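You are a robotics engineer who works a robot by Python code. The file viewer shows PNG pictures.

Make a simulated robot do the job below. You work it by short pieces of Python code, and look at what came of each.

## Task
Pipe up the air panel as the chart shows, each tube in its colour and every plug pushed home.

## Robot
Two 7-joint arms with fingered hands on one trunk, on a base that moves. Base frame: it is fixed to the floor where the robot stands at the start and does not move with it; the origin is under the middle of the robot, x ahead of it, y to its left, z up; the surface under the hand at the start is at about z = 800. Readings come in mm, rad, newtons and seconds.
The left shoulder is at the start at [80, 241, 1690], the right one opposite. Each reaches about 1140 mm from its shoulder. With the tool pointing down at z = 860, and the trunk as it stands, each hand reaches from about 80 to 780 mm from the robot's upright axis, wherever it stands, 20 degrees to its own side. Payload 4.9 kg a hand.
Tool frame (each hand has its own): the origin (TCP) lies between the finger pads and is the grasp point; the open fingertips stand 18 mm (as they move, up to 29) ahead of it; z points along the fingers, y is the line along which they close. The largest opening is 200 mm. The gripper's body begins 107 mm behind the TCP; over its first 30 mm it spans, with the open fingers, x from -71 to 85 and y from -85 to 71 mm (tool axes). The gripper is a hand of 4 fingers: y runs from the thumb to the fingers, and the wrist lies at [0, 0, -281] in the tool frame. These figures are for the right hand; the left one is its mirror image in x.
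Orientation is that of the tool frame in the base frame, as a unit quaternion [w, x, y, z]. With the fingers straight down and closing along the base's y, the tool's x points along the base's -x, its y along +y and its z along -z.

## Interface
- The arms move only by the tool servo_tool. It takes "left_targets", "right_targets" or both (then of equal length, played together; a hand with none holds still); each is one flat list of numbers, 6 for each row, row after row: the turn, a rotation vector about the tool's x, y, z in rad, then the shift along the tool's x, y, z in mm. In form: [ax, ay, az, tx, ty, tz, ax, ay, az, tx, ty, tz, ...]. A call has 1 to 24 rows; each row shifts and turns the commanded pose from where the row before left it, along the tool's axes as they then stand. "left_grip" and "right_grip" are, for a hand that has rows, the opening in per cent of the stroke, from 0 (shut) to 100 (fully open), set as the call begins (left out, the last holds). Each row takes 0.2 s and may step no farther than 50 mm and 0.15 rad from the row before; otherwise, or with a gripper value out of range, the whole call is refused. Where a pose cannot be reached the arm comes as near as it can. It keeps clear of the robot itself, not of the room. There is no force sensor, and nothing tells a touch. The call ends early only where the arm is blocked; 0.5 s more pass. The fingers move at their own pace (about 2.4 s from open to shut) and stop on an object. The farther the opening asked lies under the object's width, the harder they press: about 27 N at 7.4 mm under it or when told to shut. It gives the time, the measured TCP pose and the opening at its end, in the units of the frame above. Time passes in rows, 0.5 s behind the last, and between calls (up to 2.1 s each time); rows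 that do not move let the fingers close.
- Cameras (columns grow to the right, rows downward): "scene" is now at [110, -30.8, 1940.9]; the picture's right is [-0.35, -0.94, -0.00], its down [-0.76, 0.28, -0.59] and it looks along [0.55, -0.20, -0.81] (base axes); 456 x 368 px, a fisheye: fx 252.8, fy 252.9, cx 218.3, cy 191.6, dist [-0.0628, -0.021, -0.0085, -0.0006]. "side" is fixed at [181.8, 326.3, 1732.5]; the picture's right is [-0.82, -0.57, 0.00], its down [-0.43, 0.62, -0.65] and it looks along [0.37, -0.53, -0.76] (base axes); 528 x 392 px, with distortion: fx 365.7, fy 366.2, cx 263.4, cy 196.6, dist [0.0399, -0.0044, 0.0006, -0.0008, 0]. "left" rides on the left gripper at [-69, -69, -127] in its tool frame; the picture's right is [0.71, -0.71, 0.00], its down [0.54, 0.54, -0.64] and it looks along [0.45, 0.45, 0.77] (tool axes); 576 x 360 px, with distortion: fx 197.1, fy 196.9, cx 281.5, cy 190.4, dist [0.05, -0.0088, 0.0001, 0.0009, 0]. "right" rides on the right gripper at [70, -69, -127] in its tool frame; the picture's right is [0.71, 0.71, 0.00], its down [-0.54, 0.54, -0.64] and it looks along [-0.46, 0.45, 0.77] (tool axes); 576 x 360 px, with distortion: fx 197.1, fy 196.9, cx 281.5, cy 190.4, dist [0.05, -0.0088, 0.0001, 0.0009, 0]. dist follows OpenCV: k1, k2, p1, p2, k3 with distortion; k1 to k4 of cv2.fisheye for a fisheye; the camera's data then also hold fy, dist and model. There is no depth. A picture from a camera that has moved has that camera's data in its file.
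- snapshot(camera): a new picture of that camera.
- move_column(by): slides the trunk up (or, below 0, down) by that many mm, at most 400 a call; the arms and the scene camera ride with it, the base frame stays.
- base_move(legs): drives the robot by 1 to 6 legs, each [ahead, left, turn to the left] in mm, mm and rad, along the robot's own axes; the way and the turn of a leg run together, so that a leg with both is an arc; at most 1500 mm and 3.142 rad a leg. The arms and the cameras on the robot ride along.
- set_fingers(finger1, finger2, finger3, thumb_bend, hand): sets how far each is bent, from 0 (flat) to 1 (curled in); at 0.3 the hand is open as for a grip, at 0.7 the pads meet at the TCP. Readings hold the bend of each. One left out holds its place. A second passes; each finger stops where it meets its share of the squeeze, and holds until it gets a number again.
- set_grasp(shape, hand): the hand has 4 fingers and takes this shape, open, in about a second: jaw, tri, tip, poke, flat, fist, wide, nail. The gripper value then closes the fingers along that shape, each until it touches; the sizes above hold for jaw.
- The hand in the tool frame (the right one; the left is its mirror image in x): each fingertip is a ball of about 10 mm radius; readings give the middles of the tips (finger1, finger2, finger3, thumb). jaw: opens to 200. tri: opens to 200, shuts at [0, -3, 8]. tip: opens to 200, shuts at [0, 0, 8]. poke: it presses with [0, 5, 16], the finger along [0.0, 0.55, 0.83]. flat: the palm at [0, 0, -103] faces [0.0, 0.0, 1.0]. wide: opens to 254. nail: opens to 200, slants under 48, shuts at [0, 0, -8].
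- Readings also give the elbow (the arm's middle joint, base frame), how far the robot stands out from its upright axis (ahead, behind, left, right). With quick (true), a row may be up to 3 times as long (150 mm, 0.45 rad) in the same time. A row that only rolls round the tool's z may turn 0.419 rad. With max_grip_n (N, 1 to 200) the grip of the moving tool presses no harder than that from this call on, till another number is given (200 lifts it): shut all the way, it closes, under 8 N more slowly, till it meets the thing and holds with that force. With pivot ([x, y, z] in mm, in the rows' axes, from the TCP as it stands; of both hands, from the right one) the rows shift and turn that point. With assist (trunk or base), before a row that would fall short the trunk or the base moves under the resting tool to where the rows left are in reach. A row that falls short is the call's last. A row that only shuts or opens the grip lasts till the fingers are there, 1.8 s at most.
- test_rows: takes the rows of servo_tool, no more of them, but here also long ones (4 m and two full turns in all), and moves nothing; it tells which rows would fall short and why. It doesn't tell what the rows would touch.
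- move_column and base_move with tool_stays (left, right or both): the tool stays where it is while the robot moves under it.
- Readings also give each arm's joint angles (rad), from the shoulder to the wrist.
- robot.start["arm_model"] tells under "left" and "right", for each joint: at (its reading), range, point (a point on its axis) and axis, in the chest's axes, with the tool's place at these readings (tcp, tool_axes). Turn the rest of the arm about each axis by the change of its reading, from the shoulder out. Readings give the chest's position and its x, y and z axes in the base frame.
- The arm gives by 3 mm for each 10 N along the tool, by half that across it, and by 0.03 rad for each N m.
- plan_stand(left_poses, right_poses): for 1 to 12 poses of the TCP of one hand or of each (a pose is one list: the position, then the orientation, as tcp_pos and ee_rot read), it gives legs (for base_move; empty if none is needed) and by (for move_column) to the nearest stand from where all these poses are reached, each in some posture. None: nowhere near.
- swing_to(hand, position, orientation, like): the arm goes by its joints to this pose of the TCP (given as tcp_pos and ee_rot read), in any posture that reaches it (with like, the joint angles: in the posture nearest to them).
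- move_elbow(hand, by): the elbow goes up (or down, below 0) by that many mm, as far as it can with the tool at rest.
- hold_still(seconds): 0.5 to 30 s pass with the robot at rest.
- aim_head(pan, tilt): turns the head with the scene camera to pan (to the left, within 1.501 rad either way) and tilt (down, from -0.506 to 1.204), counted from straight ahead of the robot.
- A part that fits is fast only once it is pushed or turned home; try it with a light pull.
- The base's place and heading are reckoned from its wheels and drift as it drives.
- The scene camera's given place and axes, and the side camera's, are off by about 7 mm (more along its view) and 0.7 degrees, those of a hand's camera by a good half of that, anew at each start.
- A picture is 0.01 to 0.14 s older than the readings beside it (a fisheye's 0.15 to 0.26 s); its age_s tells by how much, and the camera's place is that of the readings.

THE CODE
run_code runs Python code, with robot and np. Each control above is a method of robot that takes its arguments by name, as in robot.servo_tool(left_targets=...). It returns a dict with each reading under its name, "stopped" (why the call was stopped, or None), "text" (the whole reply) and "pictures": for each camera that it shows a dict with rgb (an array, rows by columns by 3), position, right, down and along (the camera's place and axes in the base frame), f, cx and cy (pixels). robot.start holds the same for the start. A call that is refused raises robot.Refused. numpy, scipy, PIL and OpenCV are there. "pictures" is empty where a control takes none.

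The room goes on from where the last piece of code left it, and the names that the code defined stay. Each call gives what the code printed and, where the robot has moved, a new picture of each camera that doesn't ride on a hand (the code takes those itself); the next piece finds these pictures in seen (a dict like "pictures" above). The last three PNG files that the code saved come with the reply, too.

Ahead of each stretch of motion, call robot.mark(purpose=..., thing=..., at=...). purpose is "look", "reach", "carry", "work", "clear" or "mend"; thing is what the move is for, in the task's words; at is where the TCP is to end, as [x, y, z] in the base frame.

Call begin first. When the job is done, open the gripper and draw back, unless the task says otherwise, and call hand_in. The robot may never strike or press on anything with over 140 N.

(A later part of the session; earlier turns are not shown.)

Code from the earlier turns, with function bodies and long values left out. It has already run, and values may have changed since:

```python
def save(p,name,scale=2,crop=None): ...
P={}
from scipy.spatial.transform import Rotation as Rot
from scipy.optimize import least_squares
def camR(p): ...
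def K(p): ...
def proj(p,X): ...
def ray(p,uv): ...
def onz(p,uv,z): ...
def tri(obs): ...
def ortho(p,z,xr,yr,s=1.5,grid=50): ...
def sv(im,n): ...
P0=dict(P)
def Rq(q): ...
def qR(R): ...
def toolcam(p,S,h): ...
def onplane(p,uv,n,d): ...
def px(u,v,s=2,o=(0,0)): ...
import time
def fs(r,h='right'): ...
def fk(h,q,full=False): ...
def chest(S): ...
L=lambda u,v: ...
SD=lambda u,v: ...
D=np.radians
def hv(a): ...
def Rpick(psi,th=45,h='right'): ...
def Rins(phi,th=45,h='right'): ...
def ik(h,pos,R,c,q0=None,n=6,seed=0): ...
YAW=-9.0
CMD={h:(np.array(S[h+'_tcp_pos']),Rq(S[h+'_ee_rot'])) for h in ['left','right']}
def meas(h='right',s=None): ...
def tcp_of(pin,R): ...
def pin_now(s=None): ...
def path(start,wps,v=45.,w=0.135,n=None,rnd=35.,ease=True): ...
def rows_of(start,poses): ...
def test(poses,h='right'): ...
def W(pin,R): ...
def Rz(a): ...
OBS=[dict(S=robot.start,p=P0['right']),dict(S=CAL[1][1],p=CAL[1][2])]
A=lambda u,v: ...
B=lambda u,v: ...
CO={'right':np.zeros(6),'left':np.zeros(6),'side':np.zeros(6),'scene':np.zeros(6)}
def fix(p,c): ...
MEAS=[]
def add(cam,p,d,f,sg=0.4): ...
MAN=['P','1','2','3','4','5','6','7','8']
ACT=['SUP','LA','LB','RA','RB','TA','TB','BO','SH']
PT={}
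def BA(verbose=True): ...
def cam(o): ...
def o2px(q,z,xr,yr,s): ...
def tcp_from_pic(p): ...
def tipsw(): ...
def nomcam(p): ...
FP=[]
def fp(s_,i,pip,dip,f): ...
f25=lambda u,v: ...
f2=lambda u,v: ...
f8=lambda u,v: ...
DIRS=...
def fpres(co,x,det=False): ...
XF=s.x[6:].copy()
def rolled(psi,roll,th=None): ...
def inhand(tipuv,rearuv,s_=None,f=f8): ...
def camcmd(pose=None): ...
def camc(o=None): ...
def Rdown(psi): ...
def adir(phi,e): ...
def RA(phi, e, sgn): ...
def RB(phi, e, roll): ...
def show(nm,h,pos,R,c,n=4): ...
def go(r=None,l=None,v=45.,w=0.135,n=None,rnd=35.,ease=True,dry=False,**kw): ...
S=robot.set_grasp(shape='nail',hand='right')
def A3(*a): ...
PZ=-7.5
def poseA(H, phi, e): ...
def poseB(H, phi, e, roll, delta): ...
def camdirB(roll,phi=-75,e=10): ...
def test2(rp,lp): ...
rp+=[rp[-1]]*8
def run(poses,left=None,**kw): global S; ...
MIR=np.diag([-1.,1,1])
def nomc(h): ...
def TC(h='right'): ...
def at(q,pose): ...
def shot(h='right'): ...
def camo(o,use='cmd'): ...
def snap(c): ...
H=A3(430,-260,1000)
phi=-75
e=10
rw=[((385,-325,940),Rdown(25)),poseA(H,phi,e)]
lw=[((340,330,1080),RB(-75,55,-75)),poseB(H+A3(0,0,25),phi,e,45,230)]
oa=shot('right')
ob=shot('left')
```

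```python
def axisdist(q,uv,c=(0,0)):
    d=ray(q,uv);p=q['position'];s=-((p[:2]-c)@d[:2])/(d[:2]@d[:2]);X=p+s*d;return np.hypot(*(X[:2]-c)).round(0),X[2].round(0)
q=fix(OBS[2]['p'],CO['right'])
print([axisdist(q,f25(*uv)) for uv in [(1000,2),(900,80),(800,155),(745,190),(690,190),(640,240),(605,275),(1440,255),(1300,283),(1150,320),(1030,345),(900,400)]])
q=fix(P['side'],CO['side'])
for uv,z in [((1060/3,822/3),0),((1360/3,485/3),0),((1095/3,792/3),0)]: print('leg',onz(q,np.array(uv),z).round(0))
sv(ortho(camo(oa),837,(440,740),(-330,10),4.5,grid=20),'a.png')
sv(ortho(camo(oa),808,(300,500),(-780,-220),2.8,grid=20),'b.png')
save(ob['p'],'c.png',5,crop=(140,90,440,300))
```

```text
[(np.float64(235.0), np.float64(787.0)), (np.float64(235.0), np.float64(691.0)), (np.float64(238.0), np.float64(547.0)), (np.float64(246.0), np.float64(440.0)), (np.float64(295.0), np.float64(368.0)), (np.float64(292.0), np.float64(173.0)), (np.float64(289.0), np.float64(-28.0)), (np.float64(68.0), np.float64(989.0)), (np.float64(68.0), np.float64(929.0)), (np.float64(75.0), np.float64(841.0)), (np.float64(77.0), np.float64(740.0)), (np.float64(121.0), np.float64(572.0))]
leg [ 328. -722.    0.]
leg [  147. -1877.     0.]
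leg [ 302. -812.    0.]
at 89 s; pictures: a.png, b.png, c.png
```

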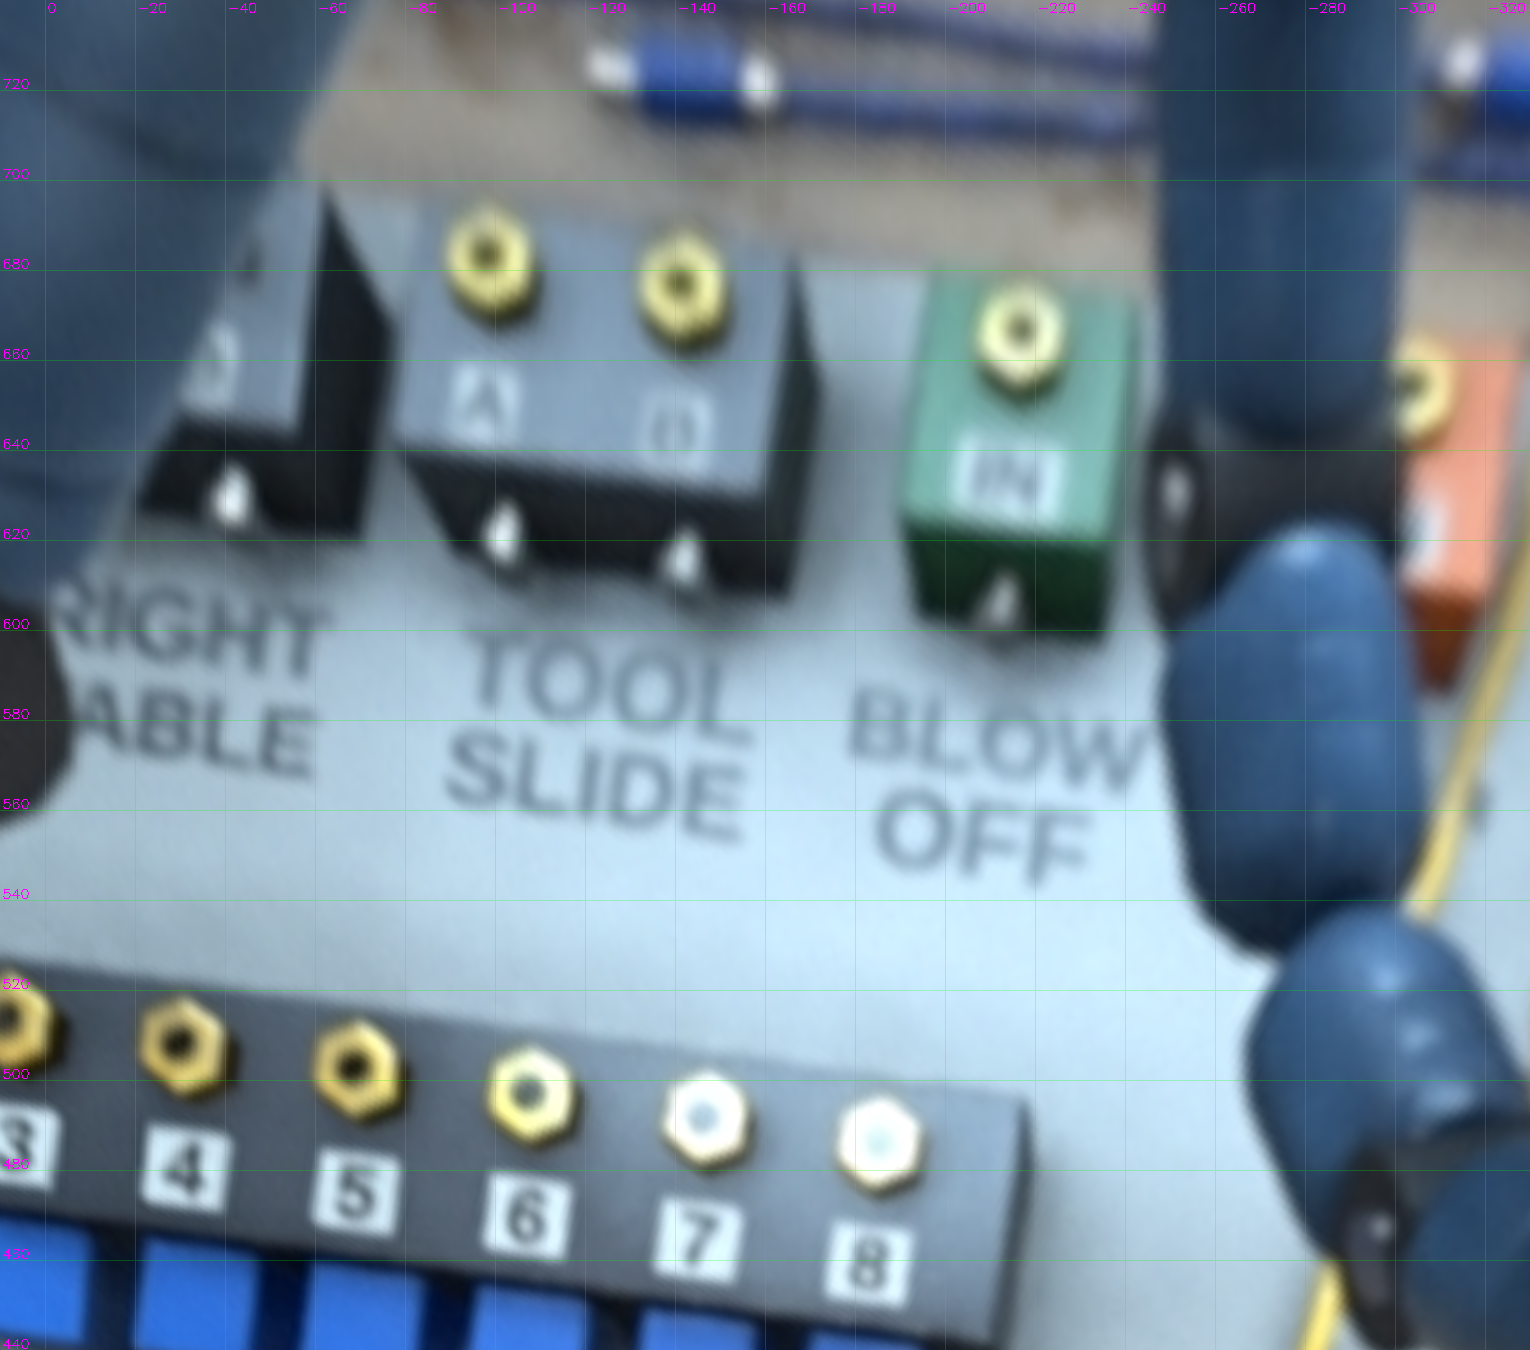

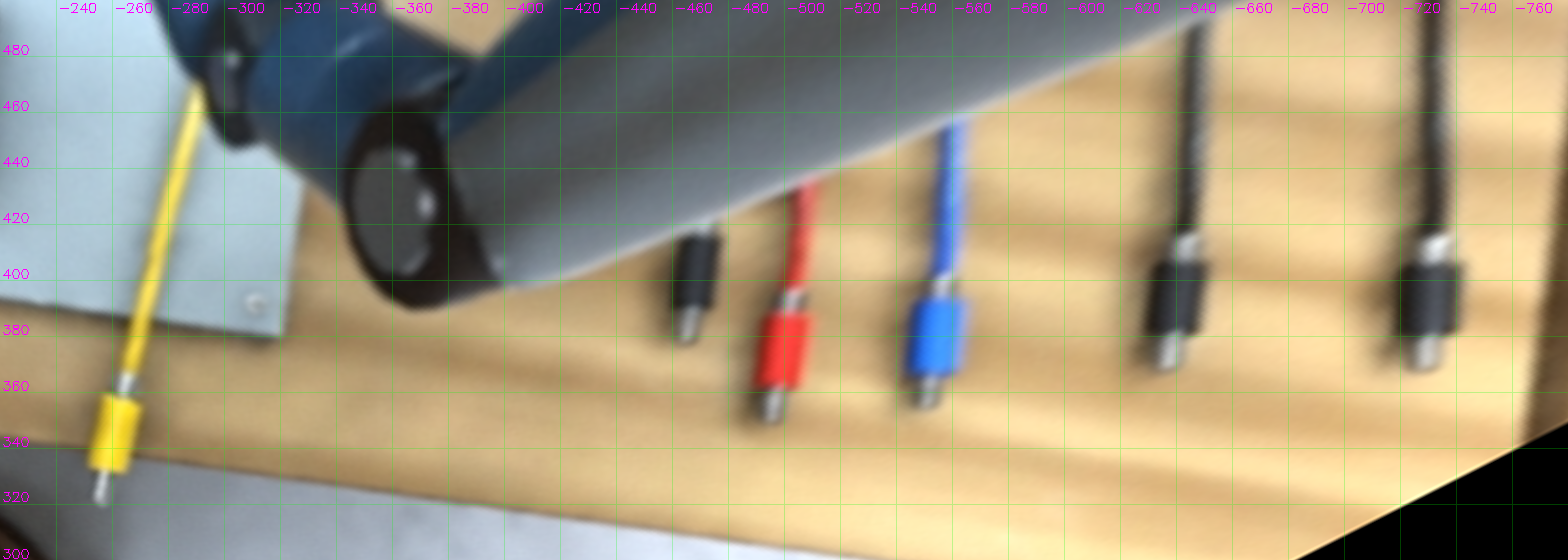

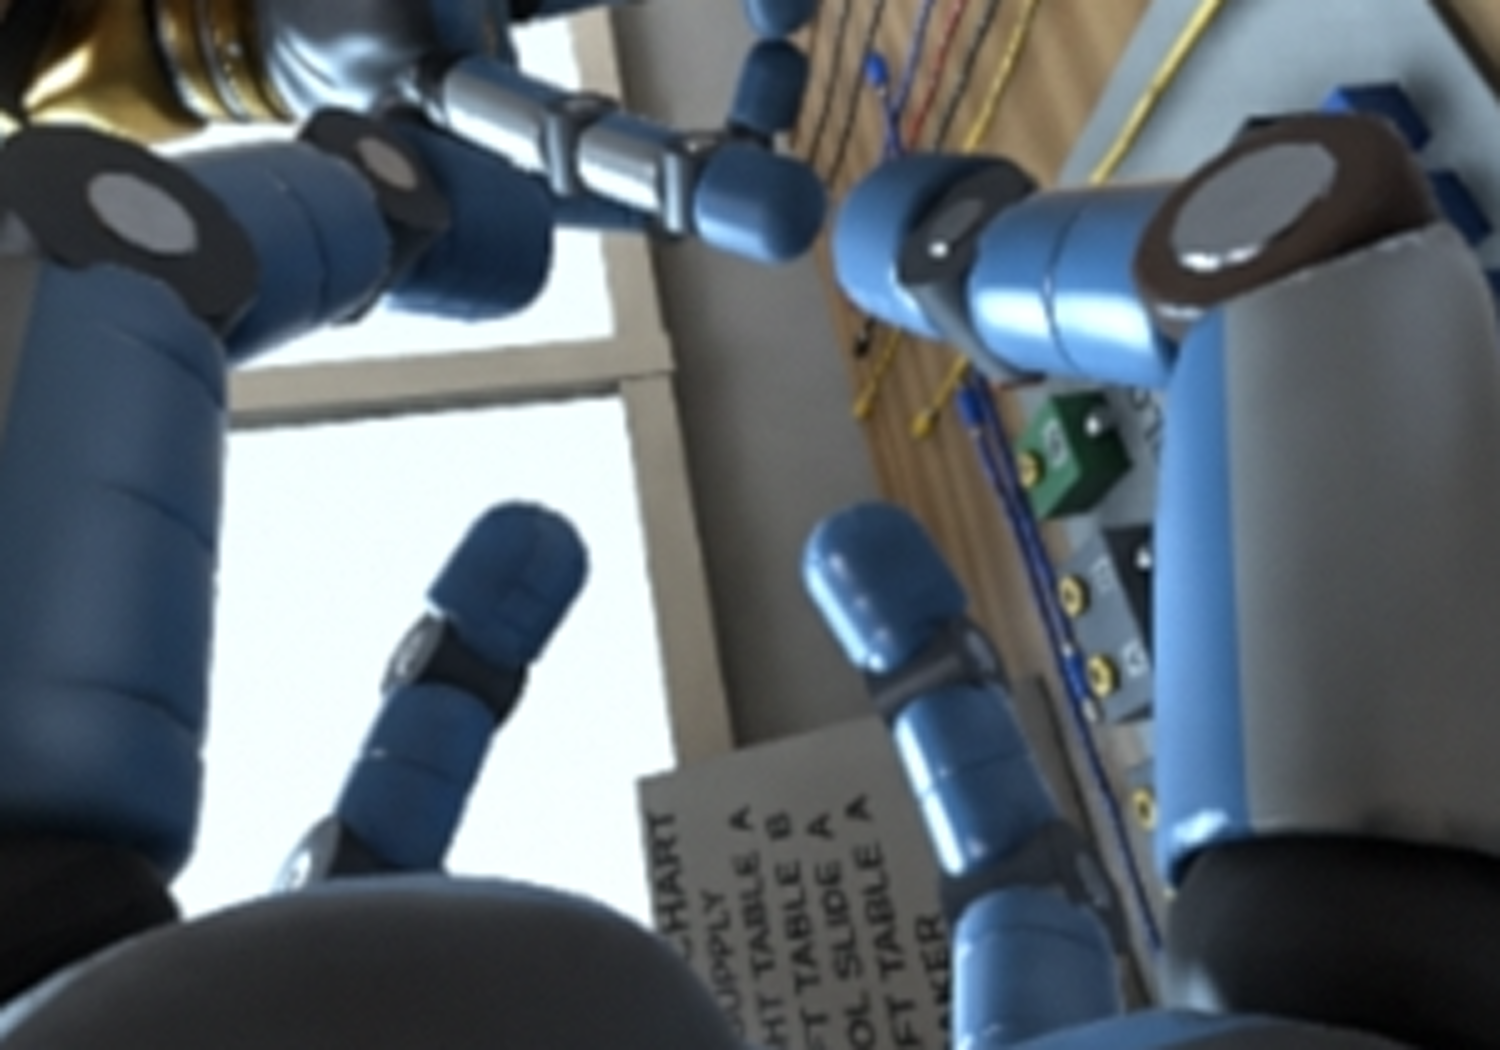

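```python
def pose_pic(o):
    n=nomc(o['h']); R=camR(o['p'])@camR(n).T; return np.array(o['p']['position'])-R@n['position'],R
def pose_est(o):
    a=pose_pic(o); b=meas(o['h'],o['S']); R=Rot.from_matrix([a[1],b[1]]).mean().as_matrix()
    ps=[a[0],b[0]]
    if o.get('cmd') is not None and np.linalg.norm(o['cmd'][0]-(a[0]+b[0])/2)<3: ps.append(o['cmd'][0]-[0,0,.7])
    return np.mean(ps,0),R
for o_ in OBS: o_.setdefault('h','right')
def nompic(o):
    if 'np' not in o: o['np']=at(nomc(o['h']),pose_est(o))
    return o['np']
def camo(o):
    q=fix(nompic(o),CO[o['h']]); q['rgb']=o['p']['rgb']; return q
OL0=dict(h='left',S=robot.start,p=P0['left'])
qa=at(TC('right'),oa['cmd'])
M2=[]
for m in MEAS:
    if m[0]=='right': M2.append((m[0],nompic([o_ for o_ in OBS if o_['p'] is m[1]][0]))+m[2:])
    elif m[0]=='left': M2.append((m[0],nompic(OL0))+m[2:])
    else: M2.append(m)
MEAS=M2
add('right',nompic(oa),{'4':(180,1042),'5':(353,1067),'6':(528,1092),'7':(703,1117),'8':(879,1142),'3':(6,1017),'TA':(487,255),'TB':(680,284),'BO':(1022,329),'SH':(1411,387)},o2px(qa,837,(440,740),(-330,10),4.5),0.2)
add('right',nompic(oa),{'rn':(783,351),'b1n':(937,336)},o2px(qa,808,(300,500),(-780,-220),2.8),0.4)
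add('left',nompic(ob),{'BO':(1027,467),'TB':(1070,595),'TA':(1099,675),'RB':(1141,807)},lambda u,v:px(u,v,5,(140,90)),0.3)
add('left',nompic(ob),{'y2n':(895,143),'k1n':(897,78)},f25,0.5)
# finger pins of the left hand, mirrored into the right hand's frame by the camera model
FPL=[]
def fpl(s_,i,pip,dip,f): FPL.append((i,np.array(s_['left_fingertips'][i]),f(*pip),f(*dip)))
f5=lambda u,v:px(u,v,5,(140,90))
fpl(robot.start,0,(288,280),(337,159),f25); fpl(robot.start,3,(1089,281),(1045,167),f25)
fpl(ob['S'],0,(143,213),(386,162),f5); fpl(ob['S'],3,(1252,204),(957,221),f5); fpl(ob['S'],1,(297,862),(412,655),f5); fpl(ob['S'],2,(1093,885),(982,650),f5)
DL={0:(A3(-1,0,0),A3(0,-1,0)),2:(A3(1,0,0),A3(0,-1,0)),3:(A3(0,-1,0),A3(-1,0,0)),1:(A3(0,1,0),A3(-1,0,0))}
def fres(h,co,g,angs,lst,DD):
    r0,z0,l1,l2,l3,c1,c2=g; q=fix(nomc(h),co); ez=A3(0,0,1); X=[];res=[]
    for (i,tip,pu,du),a in zip(lst,angs):
        e_,n=DD[i]; d=lambda t:np.sin(t)*e_+np.cos(t)*ez
        pip=r0*e_+z0*ez+l1*d(a[0]); dip=pip+l2*d(a[1]); tp=dip+l3*d(a[2]); X+=[pip+n*c1,dip+n*c2]
        res+=[(tp-tip)@e_/0.8,(tp-tip)@ez/0.8]
    return np.r_[res,((proj(q,np.array(X))-np.array([[p_[2],p_[3]] for p_ in lst]).reshape(-1,2))/0.9).ravel()]
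FG=XF[:7].copy(); AR=XF[7:].reshape(-1,3).copy(); AL=np.array([[.63,.35,.1]]*2+[[.3,-.55,-.4]]*4)
def BA(verbose=True):
    global FG,AR,AL
    names=sorted({m[2] for m in MEAS}); cams=['right','left','side']
    X0=[PT[n] if n in PT else onz(*[(m[1],m[3]) for m in MEAS if m[2]==n][0],840 if n in MAN+ACT else 808) for n in names]
    pics=[]
    for m in MEAS:
        if m[0]!='side' and not any(m[1] is q for q in pics): pics.append(m[1])
    pid=[([j for j,q in enumerate(pics) if q is m[1]] or [-1])[0] for m in MEAS]
    parts=[np.concatenate([CO[c] for c in cams]),[808,840,D(YAW),38],np.zeros(6*len(pics)),np.concatenate(X0),FG,AR.ravel(),AL.ravel()]
    cut=np.cumsum([len(p_) for p_ in parts])[:-1]; x0=np.concatenate(parts); grp={}
    for j,m in enumerate(MEAS): grp.setdefault((m[0],id(m[1])),[]).append(j)
    def f(x,det=False):
        c_,g,dp,X,fg,ar,al=np.split(x,cut); co=dict(zip(cams,c_.reshape(-1,6))); zt,zp,yaw,pitch=g; dp=dp.reshape(-1,6); X=dict(zip(names,X.reshape(-1,3)))
        E=np.zeros((len(MEAS),2))
        for (c,_),js in grp.items():
            q=fix(MEAS[js[0]][1],co[c]+(dp[pid[js[0]]] if c!='side' else 0))
            E[js]=proj(q,np.array([X[MEAS[j][2]] for j in js]))-np.array([MEAS[j][3] for j in js])
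        if det: return E,X,co,g,fg,ar.reshape(-1,3),al.reshape(-1,3),dp
        res=[(E/np.array([m[4] for m in MEAS])[:,None]).ravel(),fres('right',co['right'],fg,ar.reshape(-1,3),FP,DIRS),fres('left',co['left'],fg,al.reshape(-1,3),FPL,DL)]
        for c,s1,s2 in [('right',4,.007),('left',4,.007),('side',7,.012)]: res.append(co[c]/np.array([s1]*3+[s2]*3))
        res.append((dp/np.array([.5]*3+[.0015]*3)).ravel()); res.append([(zt-807.5)/1.2])
        u=np.array([np.cos(yaw),np.sin(yaw),0]);v=np.array([-u[1],u[0],0])
        res.append([(X[n][2]-zp)/0.1 if n in MAN+ACT else (X[n][2]-zt)/0.4 for n in names])
        for i,n in enumerate(MAN[1:],1): res.append((X[n]-X['P']+v*pitch*i)[:2]/0.1)
        res.append([(X[n]-X['SUP'])@u/0.1 for n in ACT[1:]])
        return np.concatenate(res)
    s=least_squares(f,x0,x_scale='jac',loss='soft_l1',f_scale=2.0,max_nfev=25)
    E,X,co,g,FG,AR,AL,dp=f(s.x,True); CO.update(co); PT.update(X)
    sd=np.sqrt(np.diag(np.linalg.inv(s.jac.T@s.jac)))
    print('rms px',np.sqrt((E**2).mean()).round(2),'plug z,port z,yaw,pitch',g[0].round(1),g[1].round(1),np.degrees(g[2]).round(2),g[3].round(2),'sd',sd[18:22].round(2))
    for i,c in enumerate(cams): print(c,co[c][:3].round(1),np.degrees(co[c][3:]).round(2),'sd',sd[6*i:6*i+3].round(1),np.degrees(sd[6*i+3:6*i+6]).round(2))
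    print('big',[(m[0],m[2],e_.round(1).tolist()) for m,e_ in zip(MEAS,E) if np.linalg.norm(e_)>2.5*m[4]]); print('dp',dp[:,:3].round(1).tolist(),FG.round(1))
    if verbose: print({k:v.round(1).tolist() for k,v in X.items()})
t0=time.time(); BA(); print(time.time()-t0)
```

```text
rms px 0.23 plug z,port z,yaw,pitch 807.9 844.2 -8.64 38.01 sd [0.78 0.85 0.   0.1 ]
right [-6.2  2.3 -3.9] [0.12 0.03 0.46] sd [0.3 0.5 0.8] [0.1  0.1  0.09]
left [ 2.2  3.  -5.3] [ 0.23  0.1  -0.18] sd [0.5 0.5 0.9] [0.13 0.13 0.1 ]
side [ 3.4  2.9 -1.3] [ 0.13 -0.01 -0.02] sd [3.1 4.  2.5] [0.2  0.16 0.12]
big [('left', 'k1n', [-0.1, -1.4])]
dp [[0.1, -0.4, -0.2], [-0.1, 0.1, 0.2], [0.1, -0.2, -0.0], [0.3, 0.1, -0.2], [-0.1, 0.4, 0.1], [-0.2, -0.1, 0.3], [-0.1, 0.2, -0.3]] [  58.8 -102.2   56.8   40.7   27.    10.2    9.9]
{'1': [521.5, 74.7, 844.2], '2': [515.7, 37.1, 844.2], '3': [510.0, -0.5, 844.2], '4': [504.3, -38.1, 844.2], '5': [498.6, -75.6, 844.3], '6': [492.9, -113.2, 844.2], '7': [487.2, -150.8, 844.2], '8': [481.5, -188.4, 844.2], 'BO': [655.6, -220.7, 844.2], 'LA': [704.4, 101.1, 844.2], 'LB': [698.2, 60.1, 844.2], 'P': [527.1, 112.3, 844.2], 'RA': [688.8, -2.1, 844.2], 'RB': [682.4, -43.8, 844.3], 'SH': [642.8, -304.4, 844.2], 'SUP': [714.8, 169.4, 844.2], 'TA': [673.0, -105.8, 844.2], 'TB': [666.7, -147.4, 844.2], 'b1fer': [393.2, -554.7, 807.9], 'b1n': [375.9, -553.0, 807.8], 'k1fer': [416.9, -471.1, 807.9], 'k1n': [399.5, -469.0, 807.8], 'rfer': [388.5, -501.5, 807.9], 'rn': [371.1, -498.6, 807.8], 'y1fer': [388.0, -373.5, 807.9], 'y1n': [369.8, -371.2, 807.9], 'y2n': [440.1, -432.0, 807.9]}
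29.97531247138977
at 89 s; pictures: none, as the robot has not moved
```

```python
robot.mark(purpose='mend',thing='yellow tube',at=[480,-520,942])
S=robot.base_move(legs=[[50,-260,0.003]]); print(S['stopped'],S['robot x, y, heading'])
S=robot.move_column(by=-40); print(S['stopped'],S['chest position'],S['robot x, y, heading'])
for h in CMD: CMD[h]=meas(h); print(h,CMD[h][0])
oa=shot('right'); ob=shot('left')
save(oa['p'],'r.png',2.5); sv(ortho(camo(oa),808,(300,900),(-800,-100),2.2,grid=50),'a.png'); save(snap('side'),'s.png',3)
```

```text
None [47.4, -268.8, -0.005]
None [54.4, -266.0, 1652.0] [47.4, -268.6, -0.005]
left [ 419.9 -298.4 1026.4]
right [ 482.5 -525.8  951.6]
at 93 s; pictures: scene, side, r.png, a.png, s.png
```

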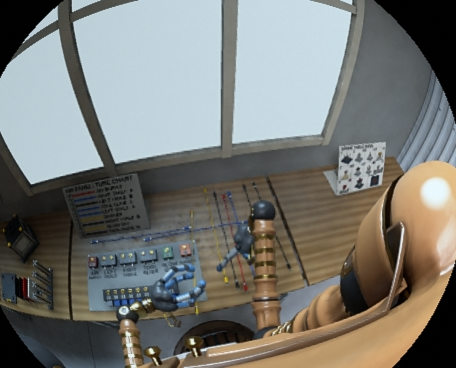

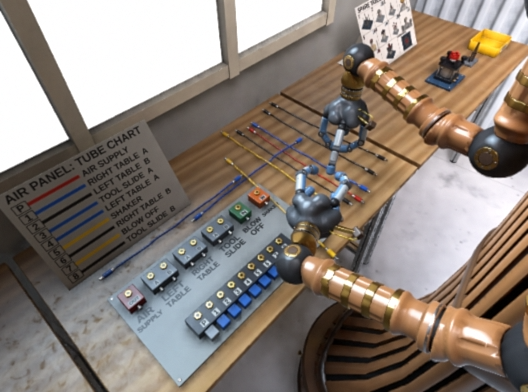

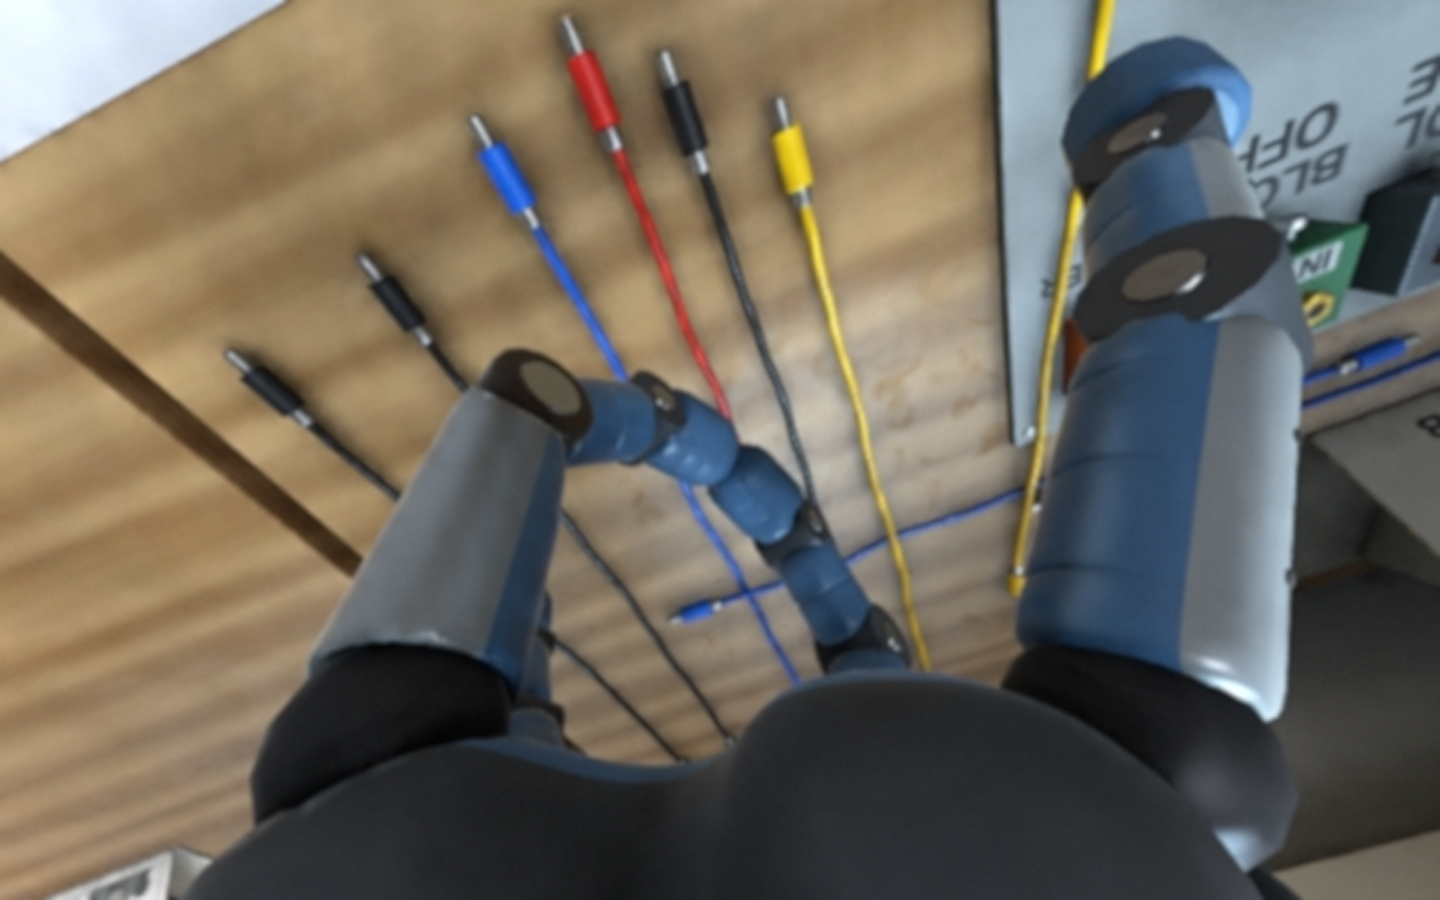

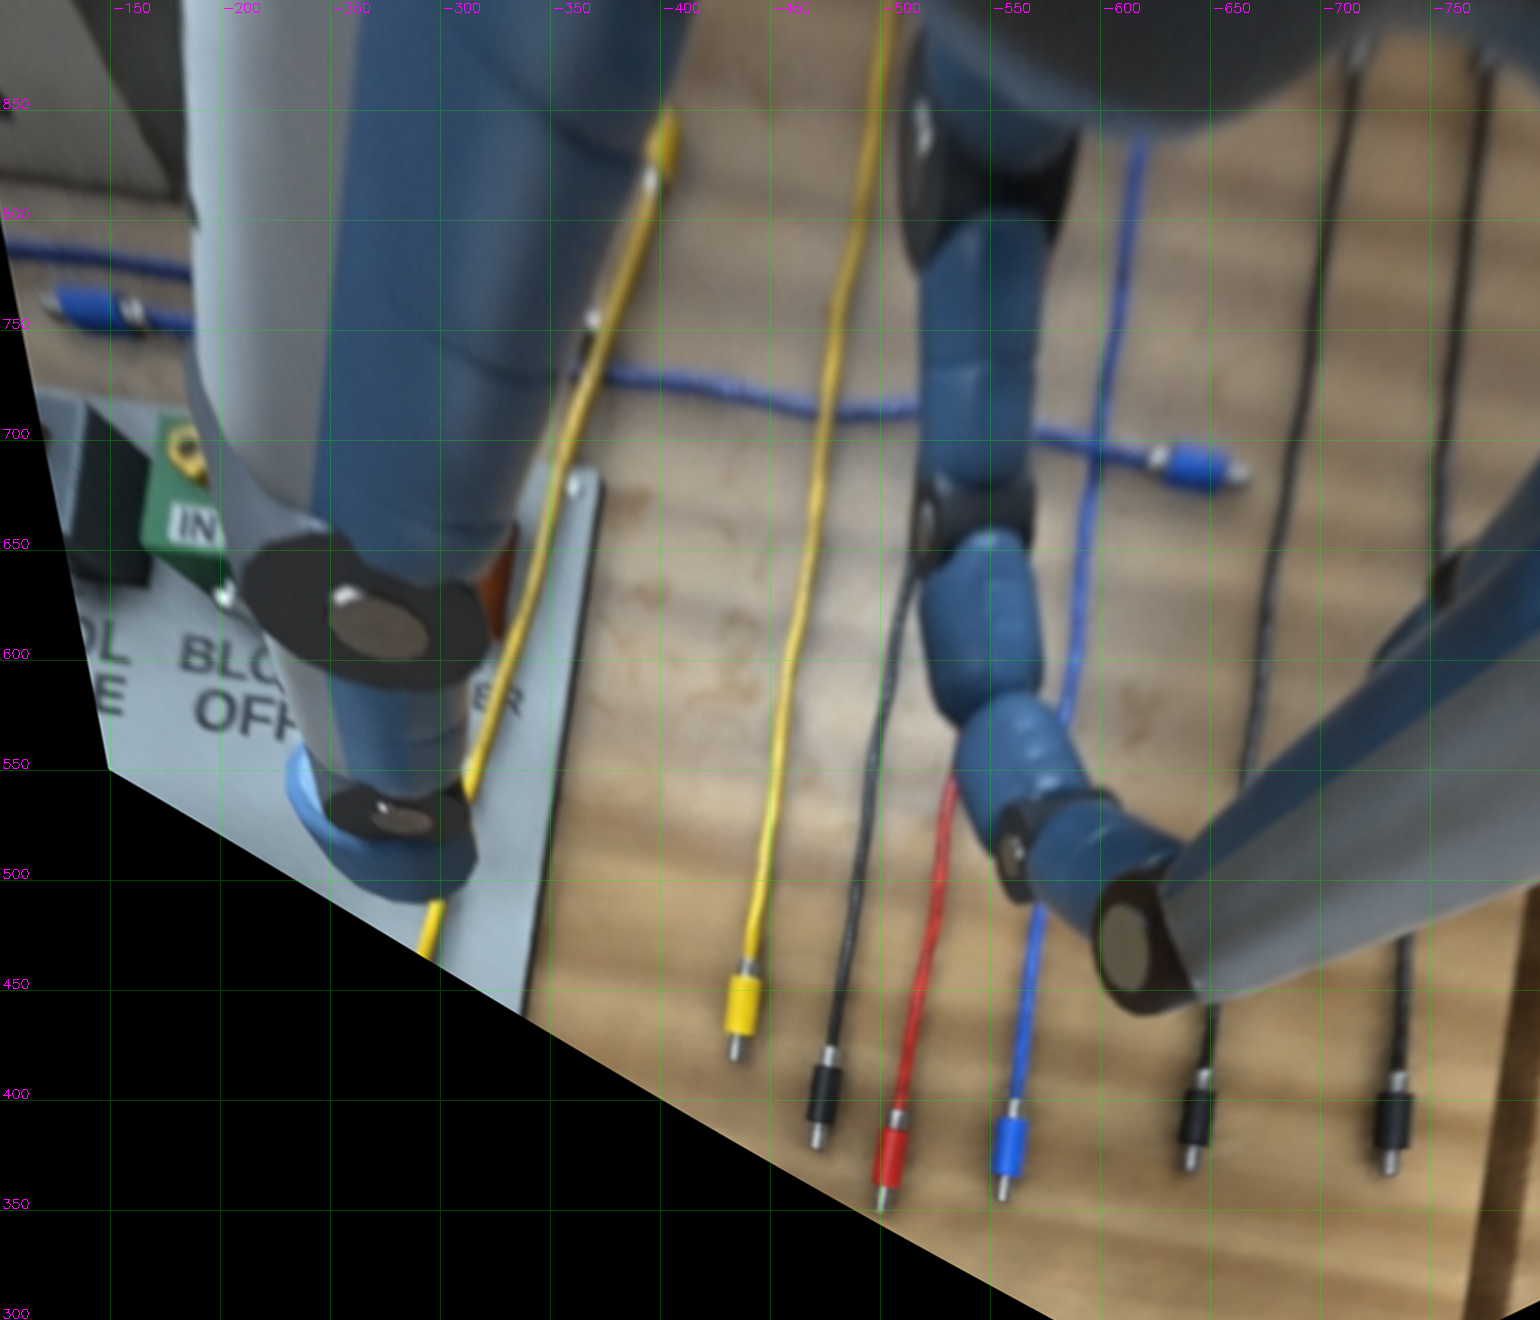

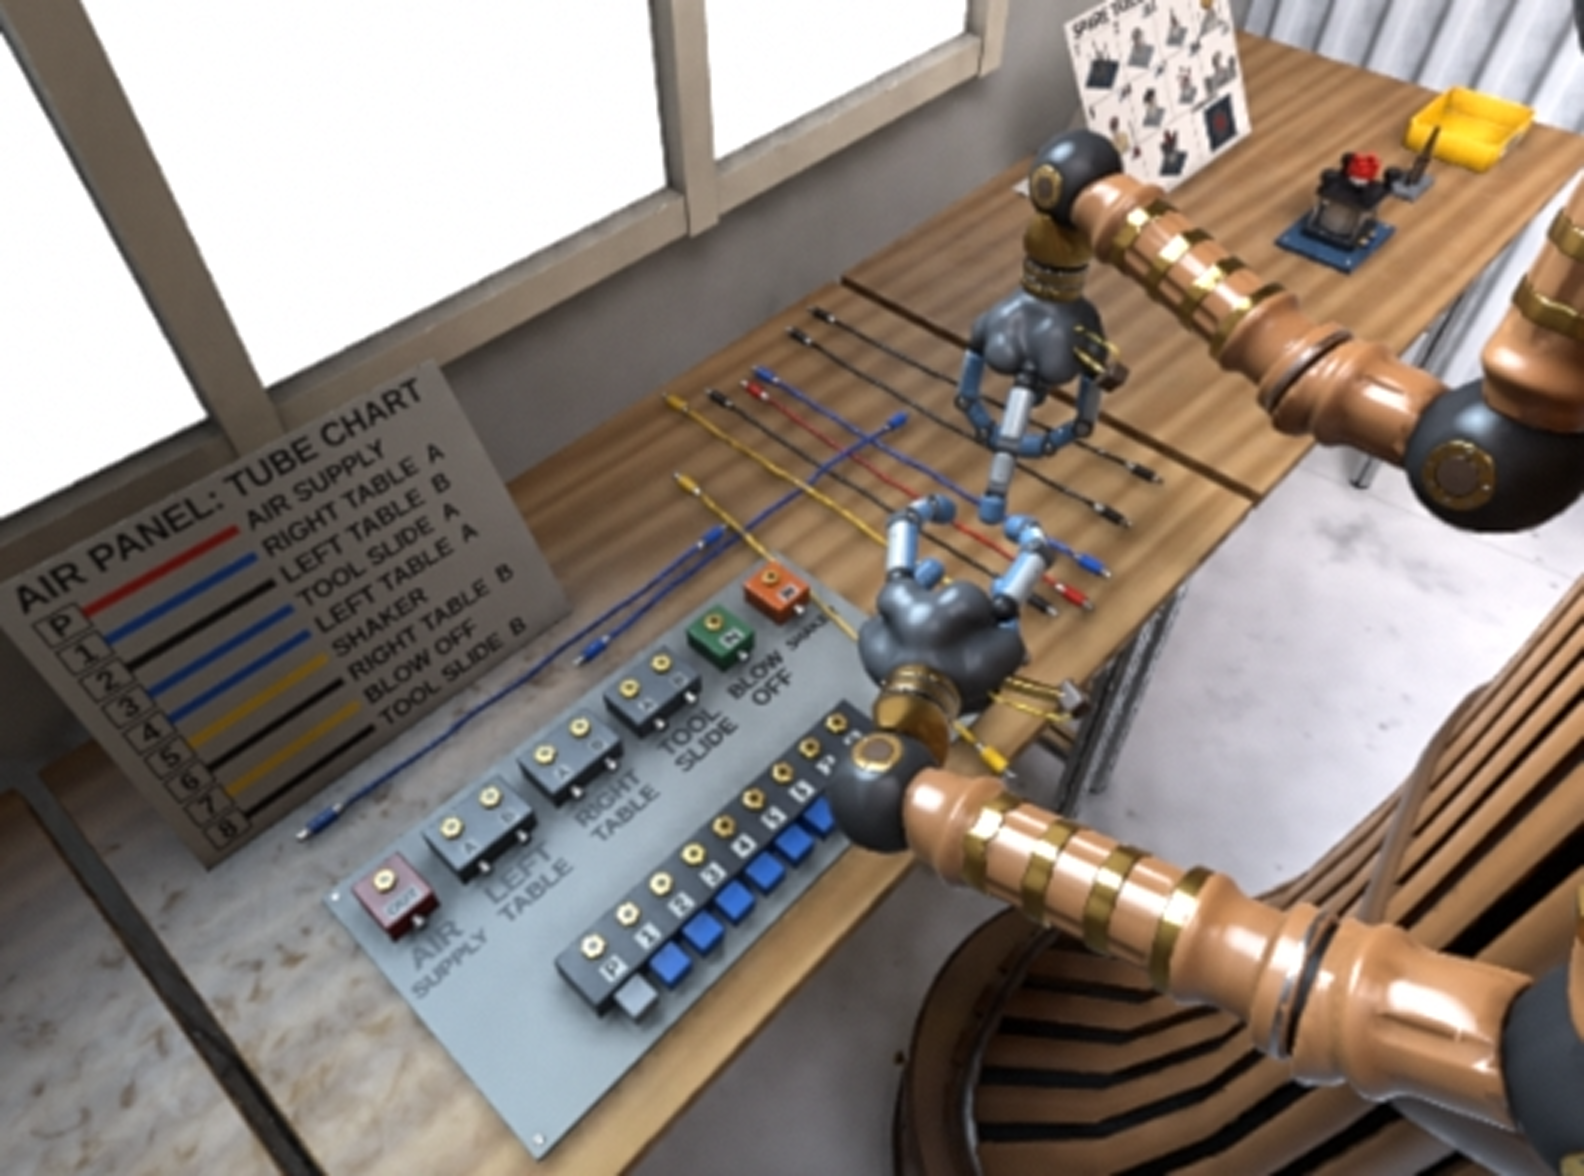

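```python
def RBd(g): return Rdown(g-135)
robot.mark(purpose='mend',thing='yellow tube',at=[555,-316,835])
rw=[((520,-450,930),Rdown(45)),((555,-330,880),Rdown(-10)),((555,-316.5,832),Rdown(-15.6))]
lw=[((480,-130,1060),RB(-75,55,30)),((540,20,1060),RBd(144))]
test2(path(CMD['right'],rw,n=24),path(CMD['left'],lw,n=24))
go(rw,lw,right_grip=8,max_grip_n=200); fs(S)
oa=shot('right'); ob=shot('left')
save(oa['p'],'r.png',2.5); sv(ortho(camo(oa),808,(480,680),(-420,-200),6,grid=10),'a.png'); save(ob['p'],'l.png',2.5)
```

```text
every row is in reach
left fingertips at the last pose, as now bent (base frame): [[497.0, 11.0, 1052.0], [548.0, -25.0, 1052.0], [584.0, 25.0, 1052.0], [534.0, 61.0, 1052.0]]
right fingertips at the last pose, as now bent (base frame): [[671.0, -349.0, 828.0], [552.0, -324.0, 840.0], [438.0, -284.0, 828.0], [557.0, -309.0, 840.0]]
t 97.7 right [ 554.9 -314.9  830.8] err [-0.1  1.6 -1.2] [ 0.1 -0.2 -0.1] q [1.57, -0.6, -1.24, 1.42, -0.59, -1.25, 1.65] w 15.8 chest 1650.8
t 97.7 left [ 540.9   18.8 1059. ] err [ 0.9 -1.2 -1. ] [ 0.1 -0.1 -0.1] q [-1.2, -0.16, 1.19, 2.07, 0.16, -2.0, -1.33] w 69.2 chest 1650.8
97.7 [0.0, 0.72, 0.0, 0.62] [[146.0, -0.1, -14.4], [0.2, 17.8, -8.5], [-145.3, -0.3, -12.7], [-0.5, -16.9, -8.7]] 15.8 None
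at 98 s; pictures: scene, side, r.png, a.png, l.png
```

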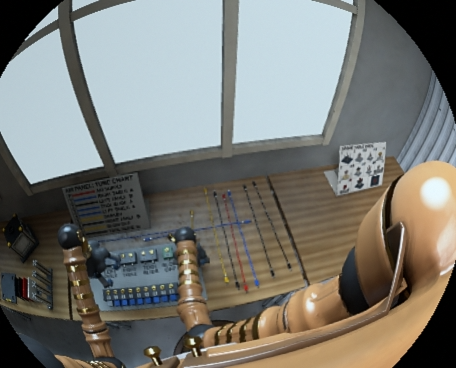

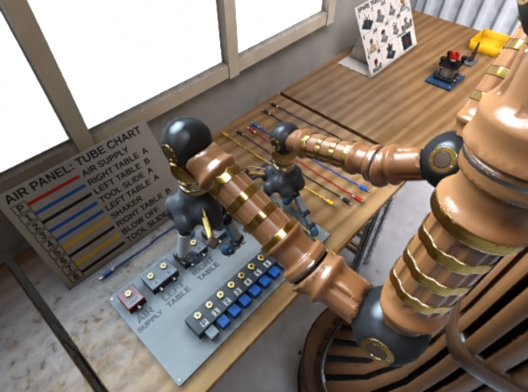

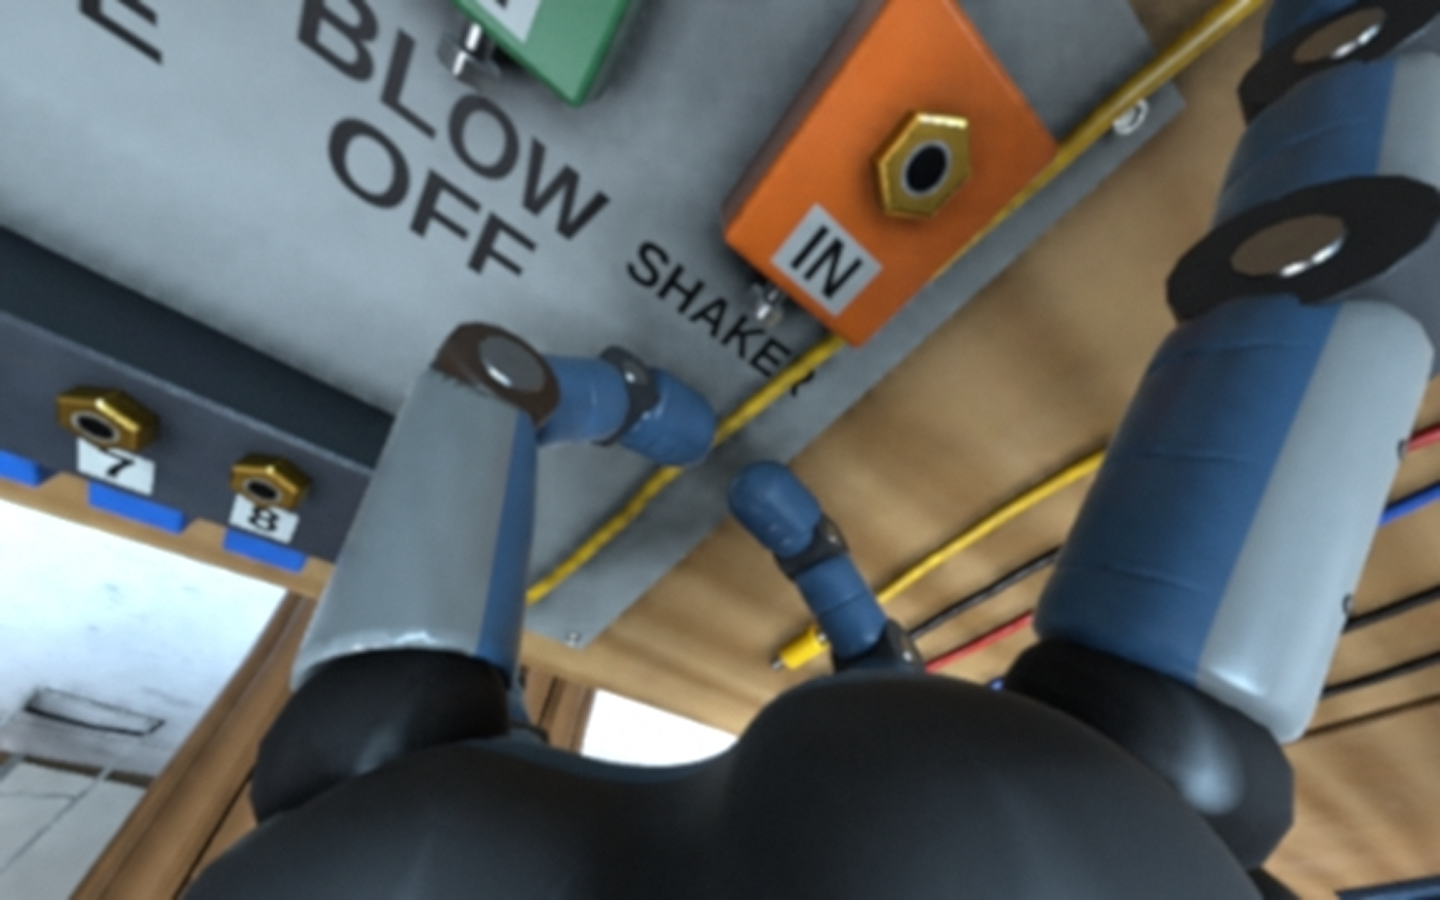

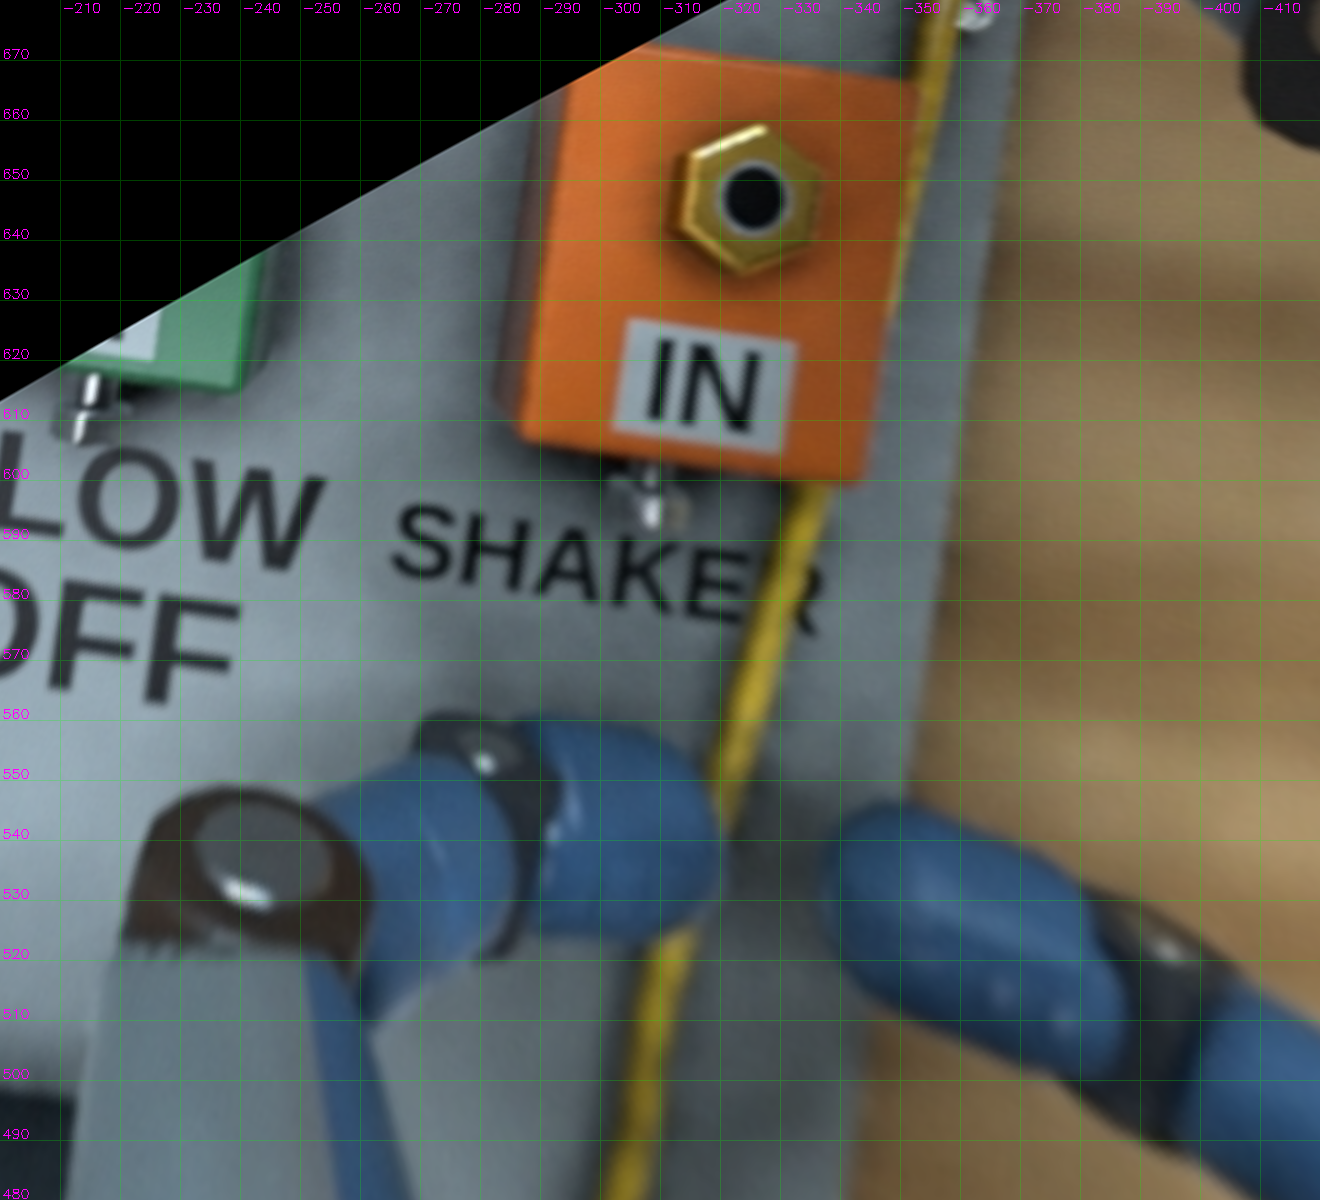

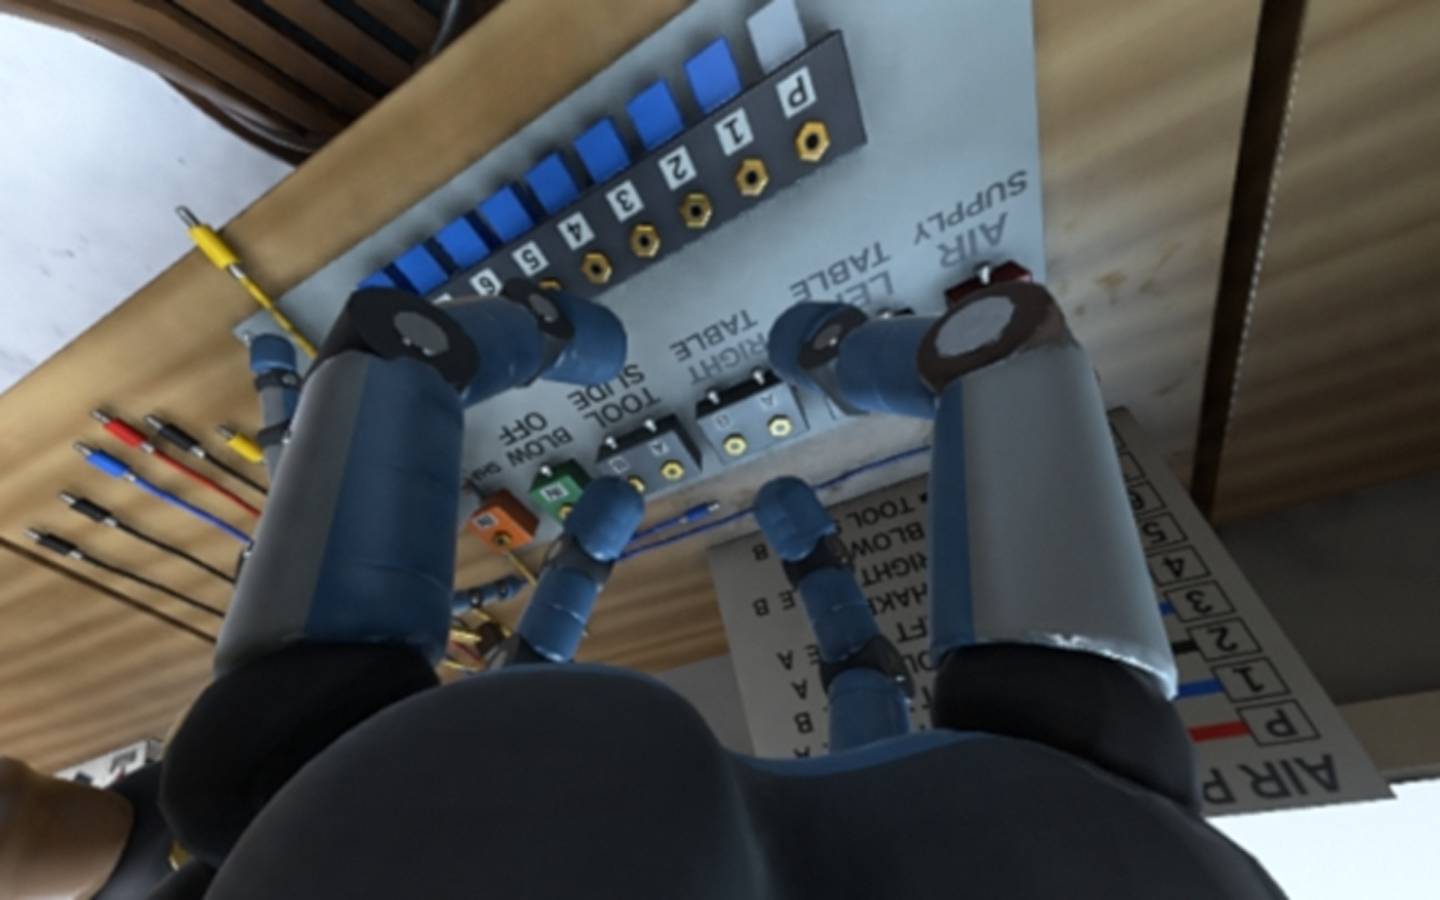

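```python
R_=Rdown(-15.6)
robot.mark(purpose='reach',thing='yellow tube',at=[555,-320.5,810])
run([(A3(555,-320.5,z),R_) for z in (822,813,809.7)]); fs(S)
run([CMD['right']],right_grip=0,max_grip_n=5); fs(S); print(tipsw())
o=shot(); save(o['p'],'r2.png',8,crop=(230,110,360,230))
robot.mark(purpose='carry',thing='yellow tube',at=[555,-325,870])
run([(A3(555,-320.5-0.1*(z-810),z),R_) for z in (816,824,832,842,855,870)]); fs(S)
o=shot(); save(o['p'],'r.png',2.5); save(snap('side'),'s.png',6,crop=(200,110,400,270))
```

```text
t 98.6 right [ 555.1 -319.4  810. ] err [0.1 1.1 0.3] [-0.1  0.  -0. ] q [1.61, -0.58, -1.25, 1.35, -0.59, -1.21, 1.66] w 15.9 chest 1650.9
98.6 [0.0, 0.72, 0.0, 0.62] [[146.0, -0.1, -14.4], [0.2, 17.8, -8.5], [-145.3, -0.3, -12.7], [-0.5, -16.9, -8.7]] 15.9 None
t 99.8 right [ 554.2 -319.1  811.2] err [-0.8  1.4  1.5] [-0.  -0.1  0.1] q [1.61, -0.58, -1.25, 1.35, -0.59, -1.21, 1.66] w 0.0 chest 1651.0
99.8 [0.0, 0.74, 0.0, 0.66] [[146.0, -0.1, -14.4], [0.0, 12.1, -5.7], [-145.3, -0.3, -12.7], [0.1, -9.1, -6.8]] 0.0 None
[[ 551.  -330.8  816.9]
 [ 556.7 -310.4  818. ]]
t 101.4 right [ 553.7 -325.4  868.4] err [-1.3  1.1 -1.6] [-0.  -0.2 -0. ] q [1.53, -0.62, -1.22, 1.54, -0.6, -1.34, 1.6] w 0.0 chest 1650.8
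101.4 [0.23, 0.74, 0.22, 0.66] [[121.3, -0.4, 4.4], [0.1, 9.8, -7.1], [-121.3, 1.0, 3.5], [-0.3, -7.9, -6.8]] 0.0 None
at 102 s; pictures: scene, side, r2.png, r.png, s.png
```

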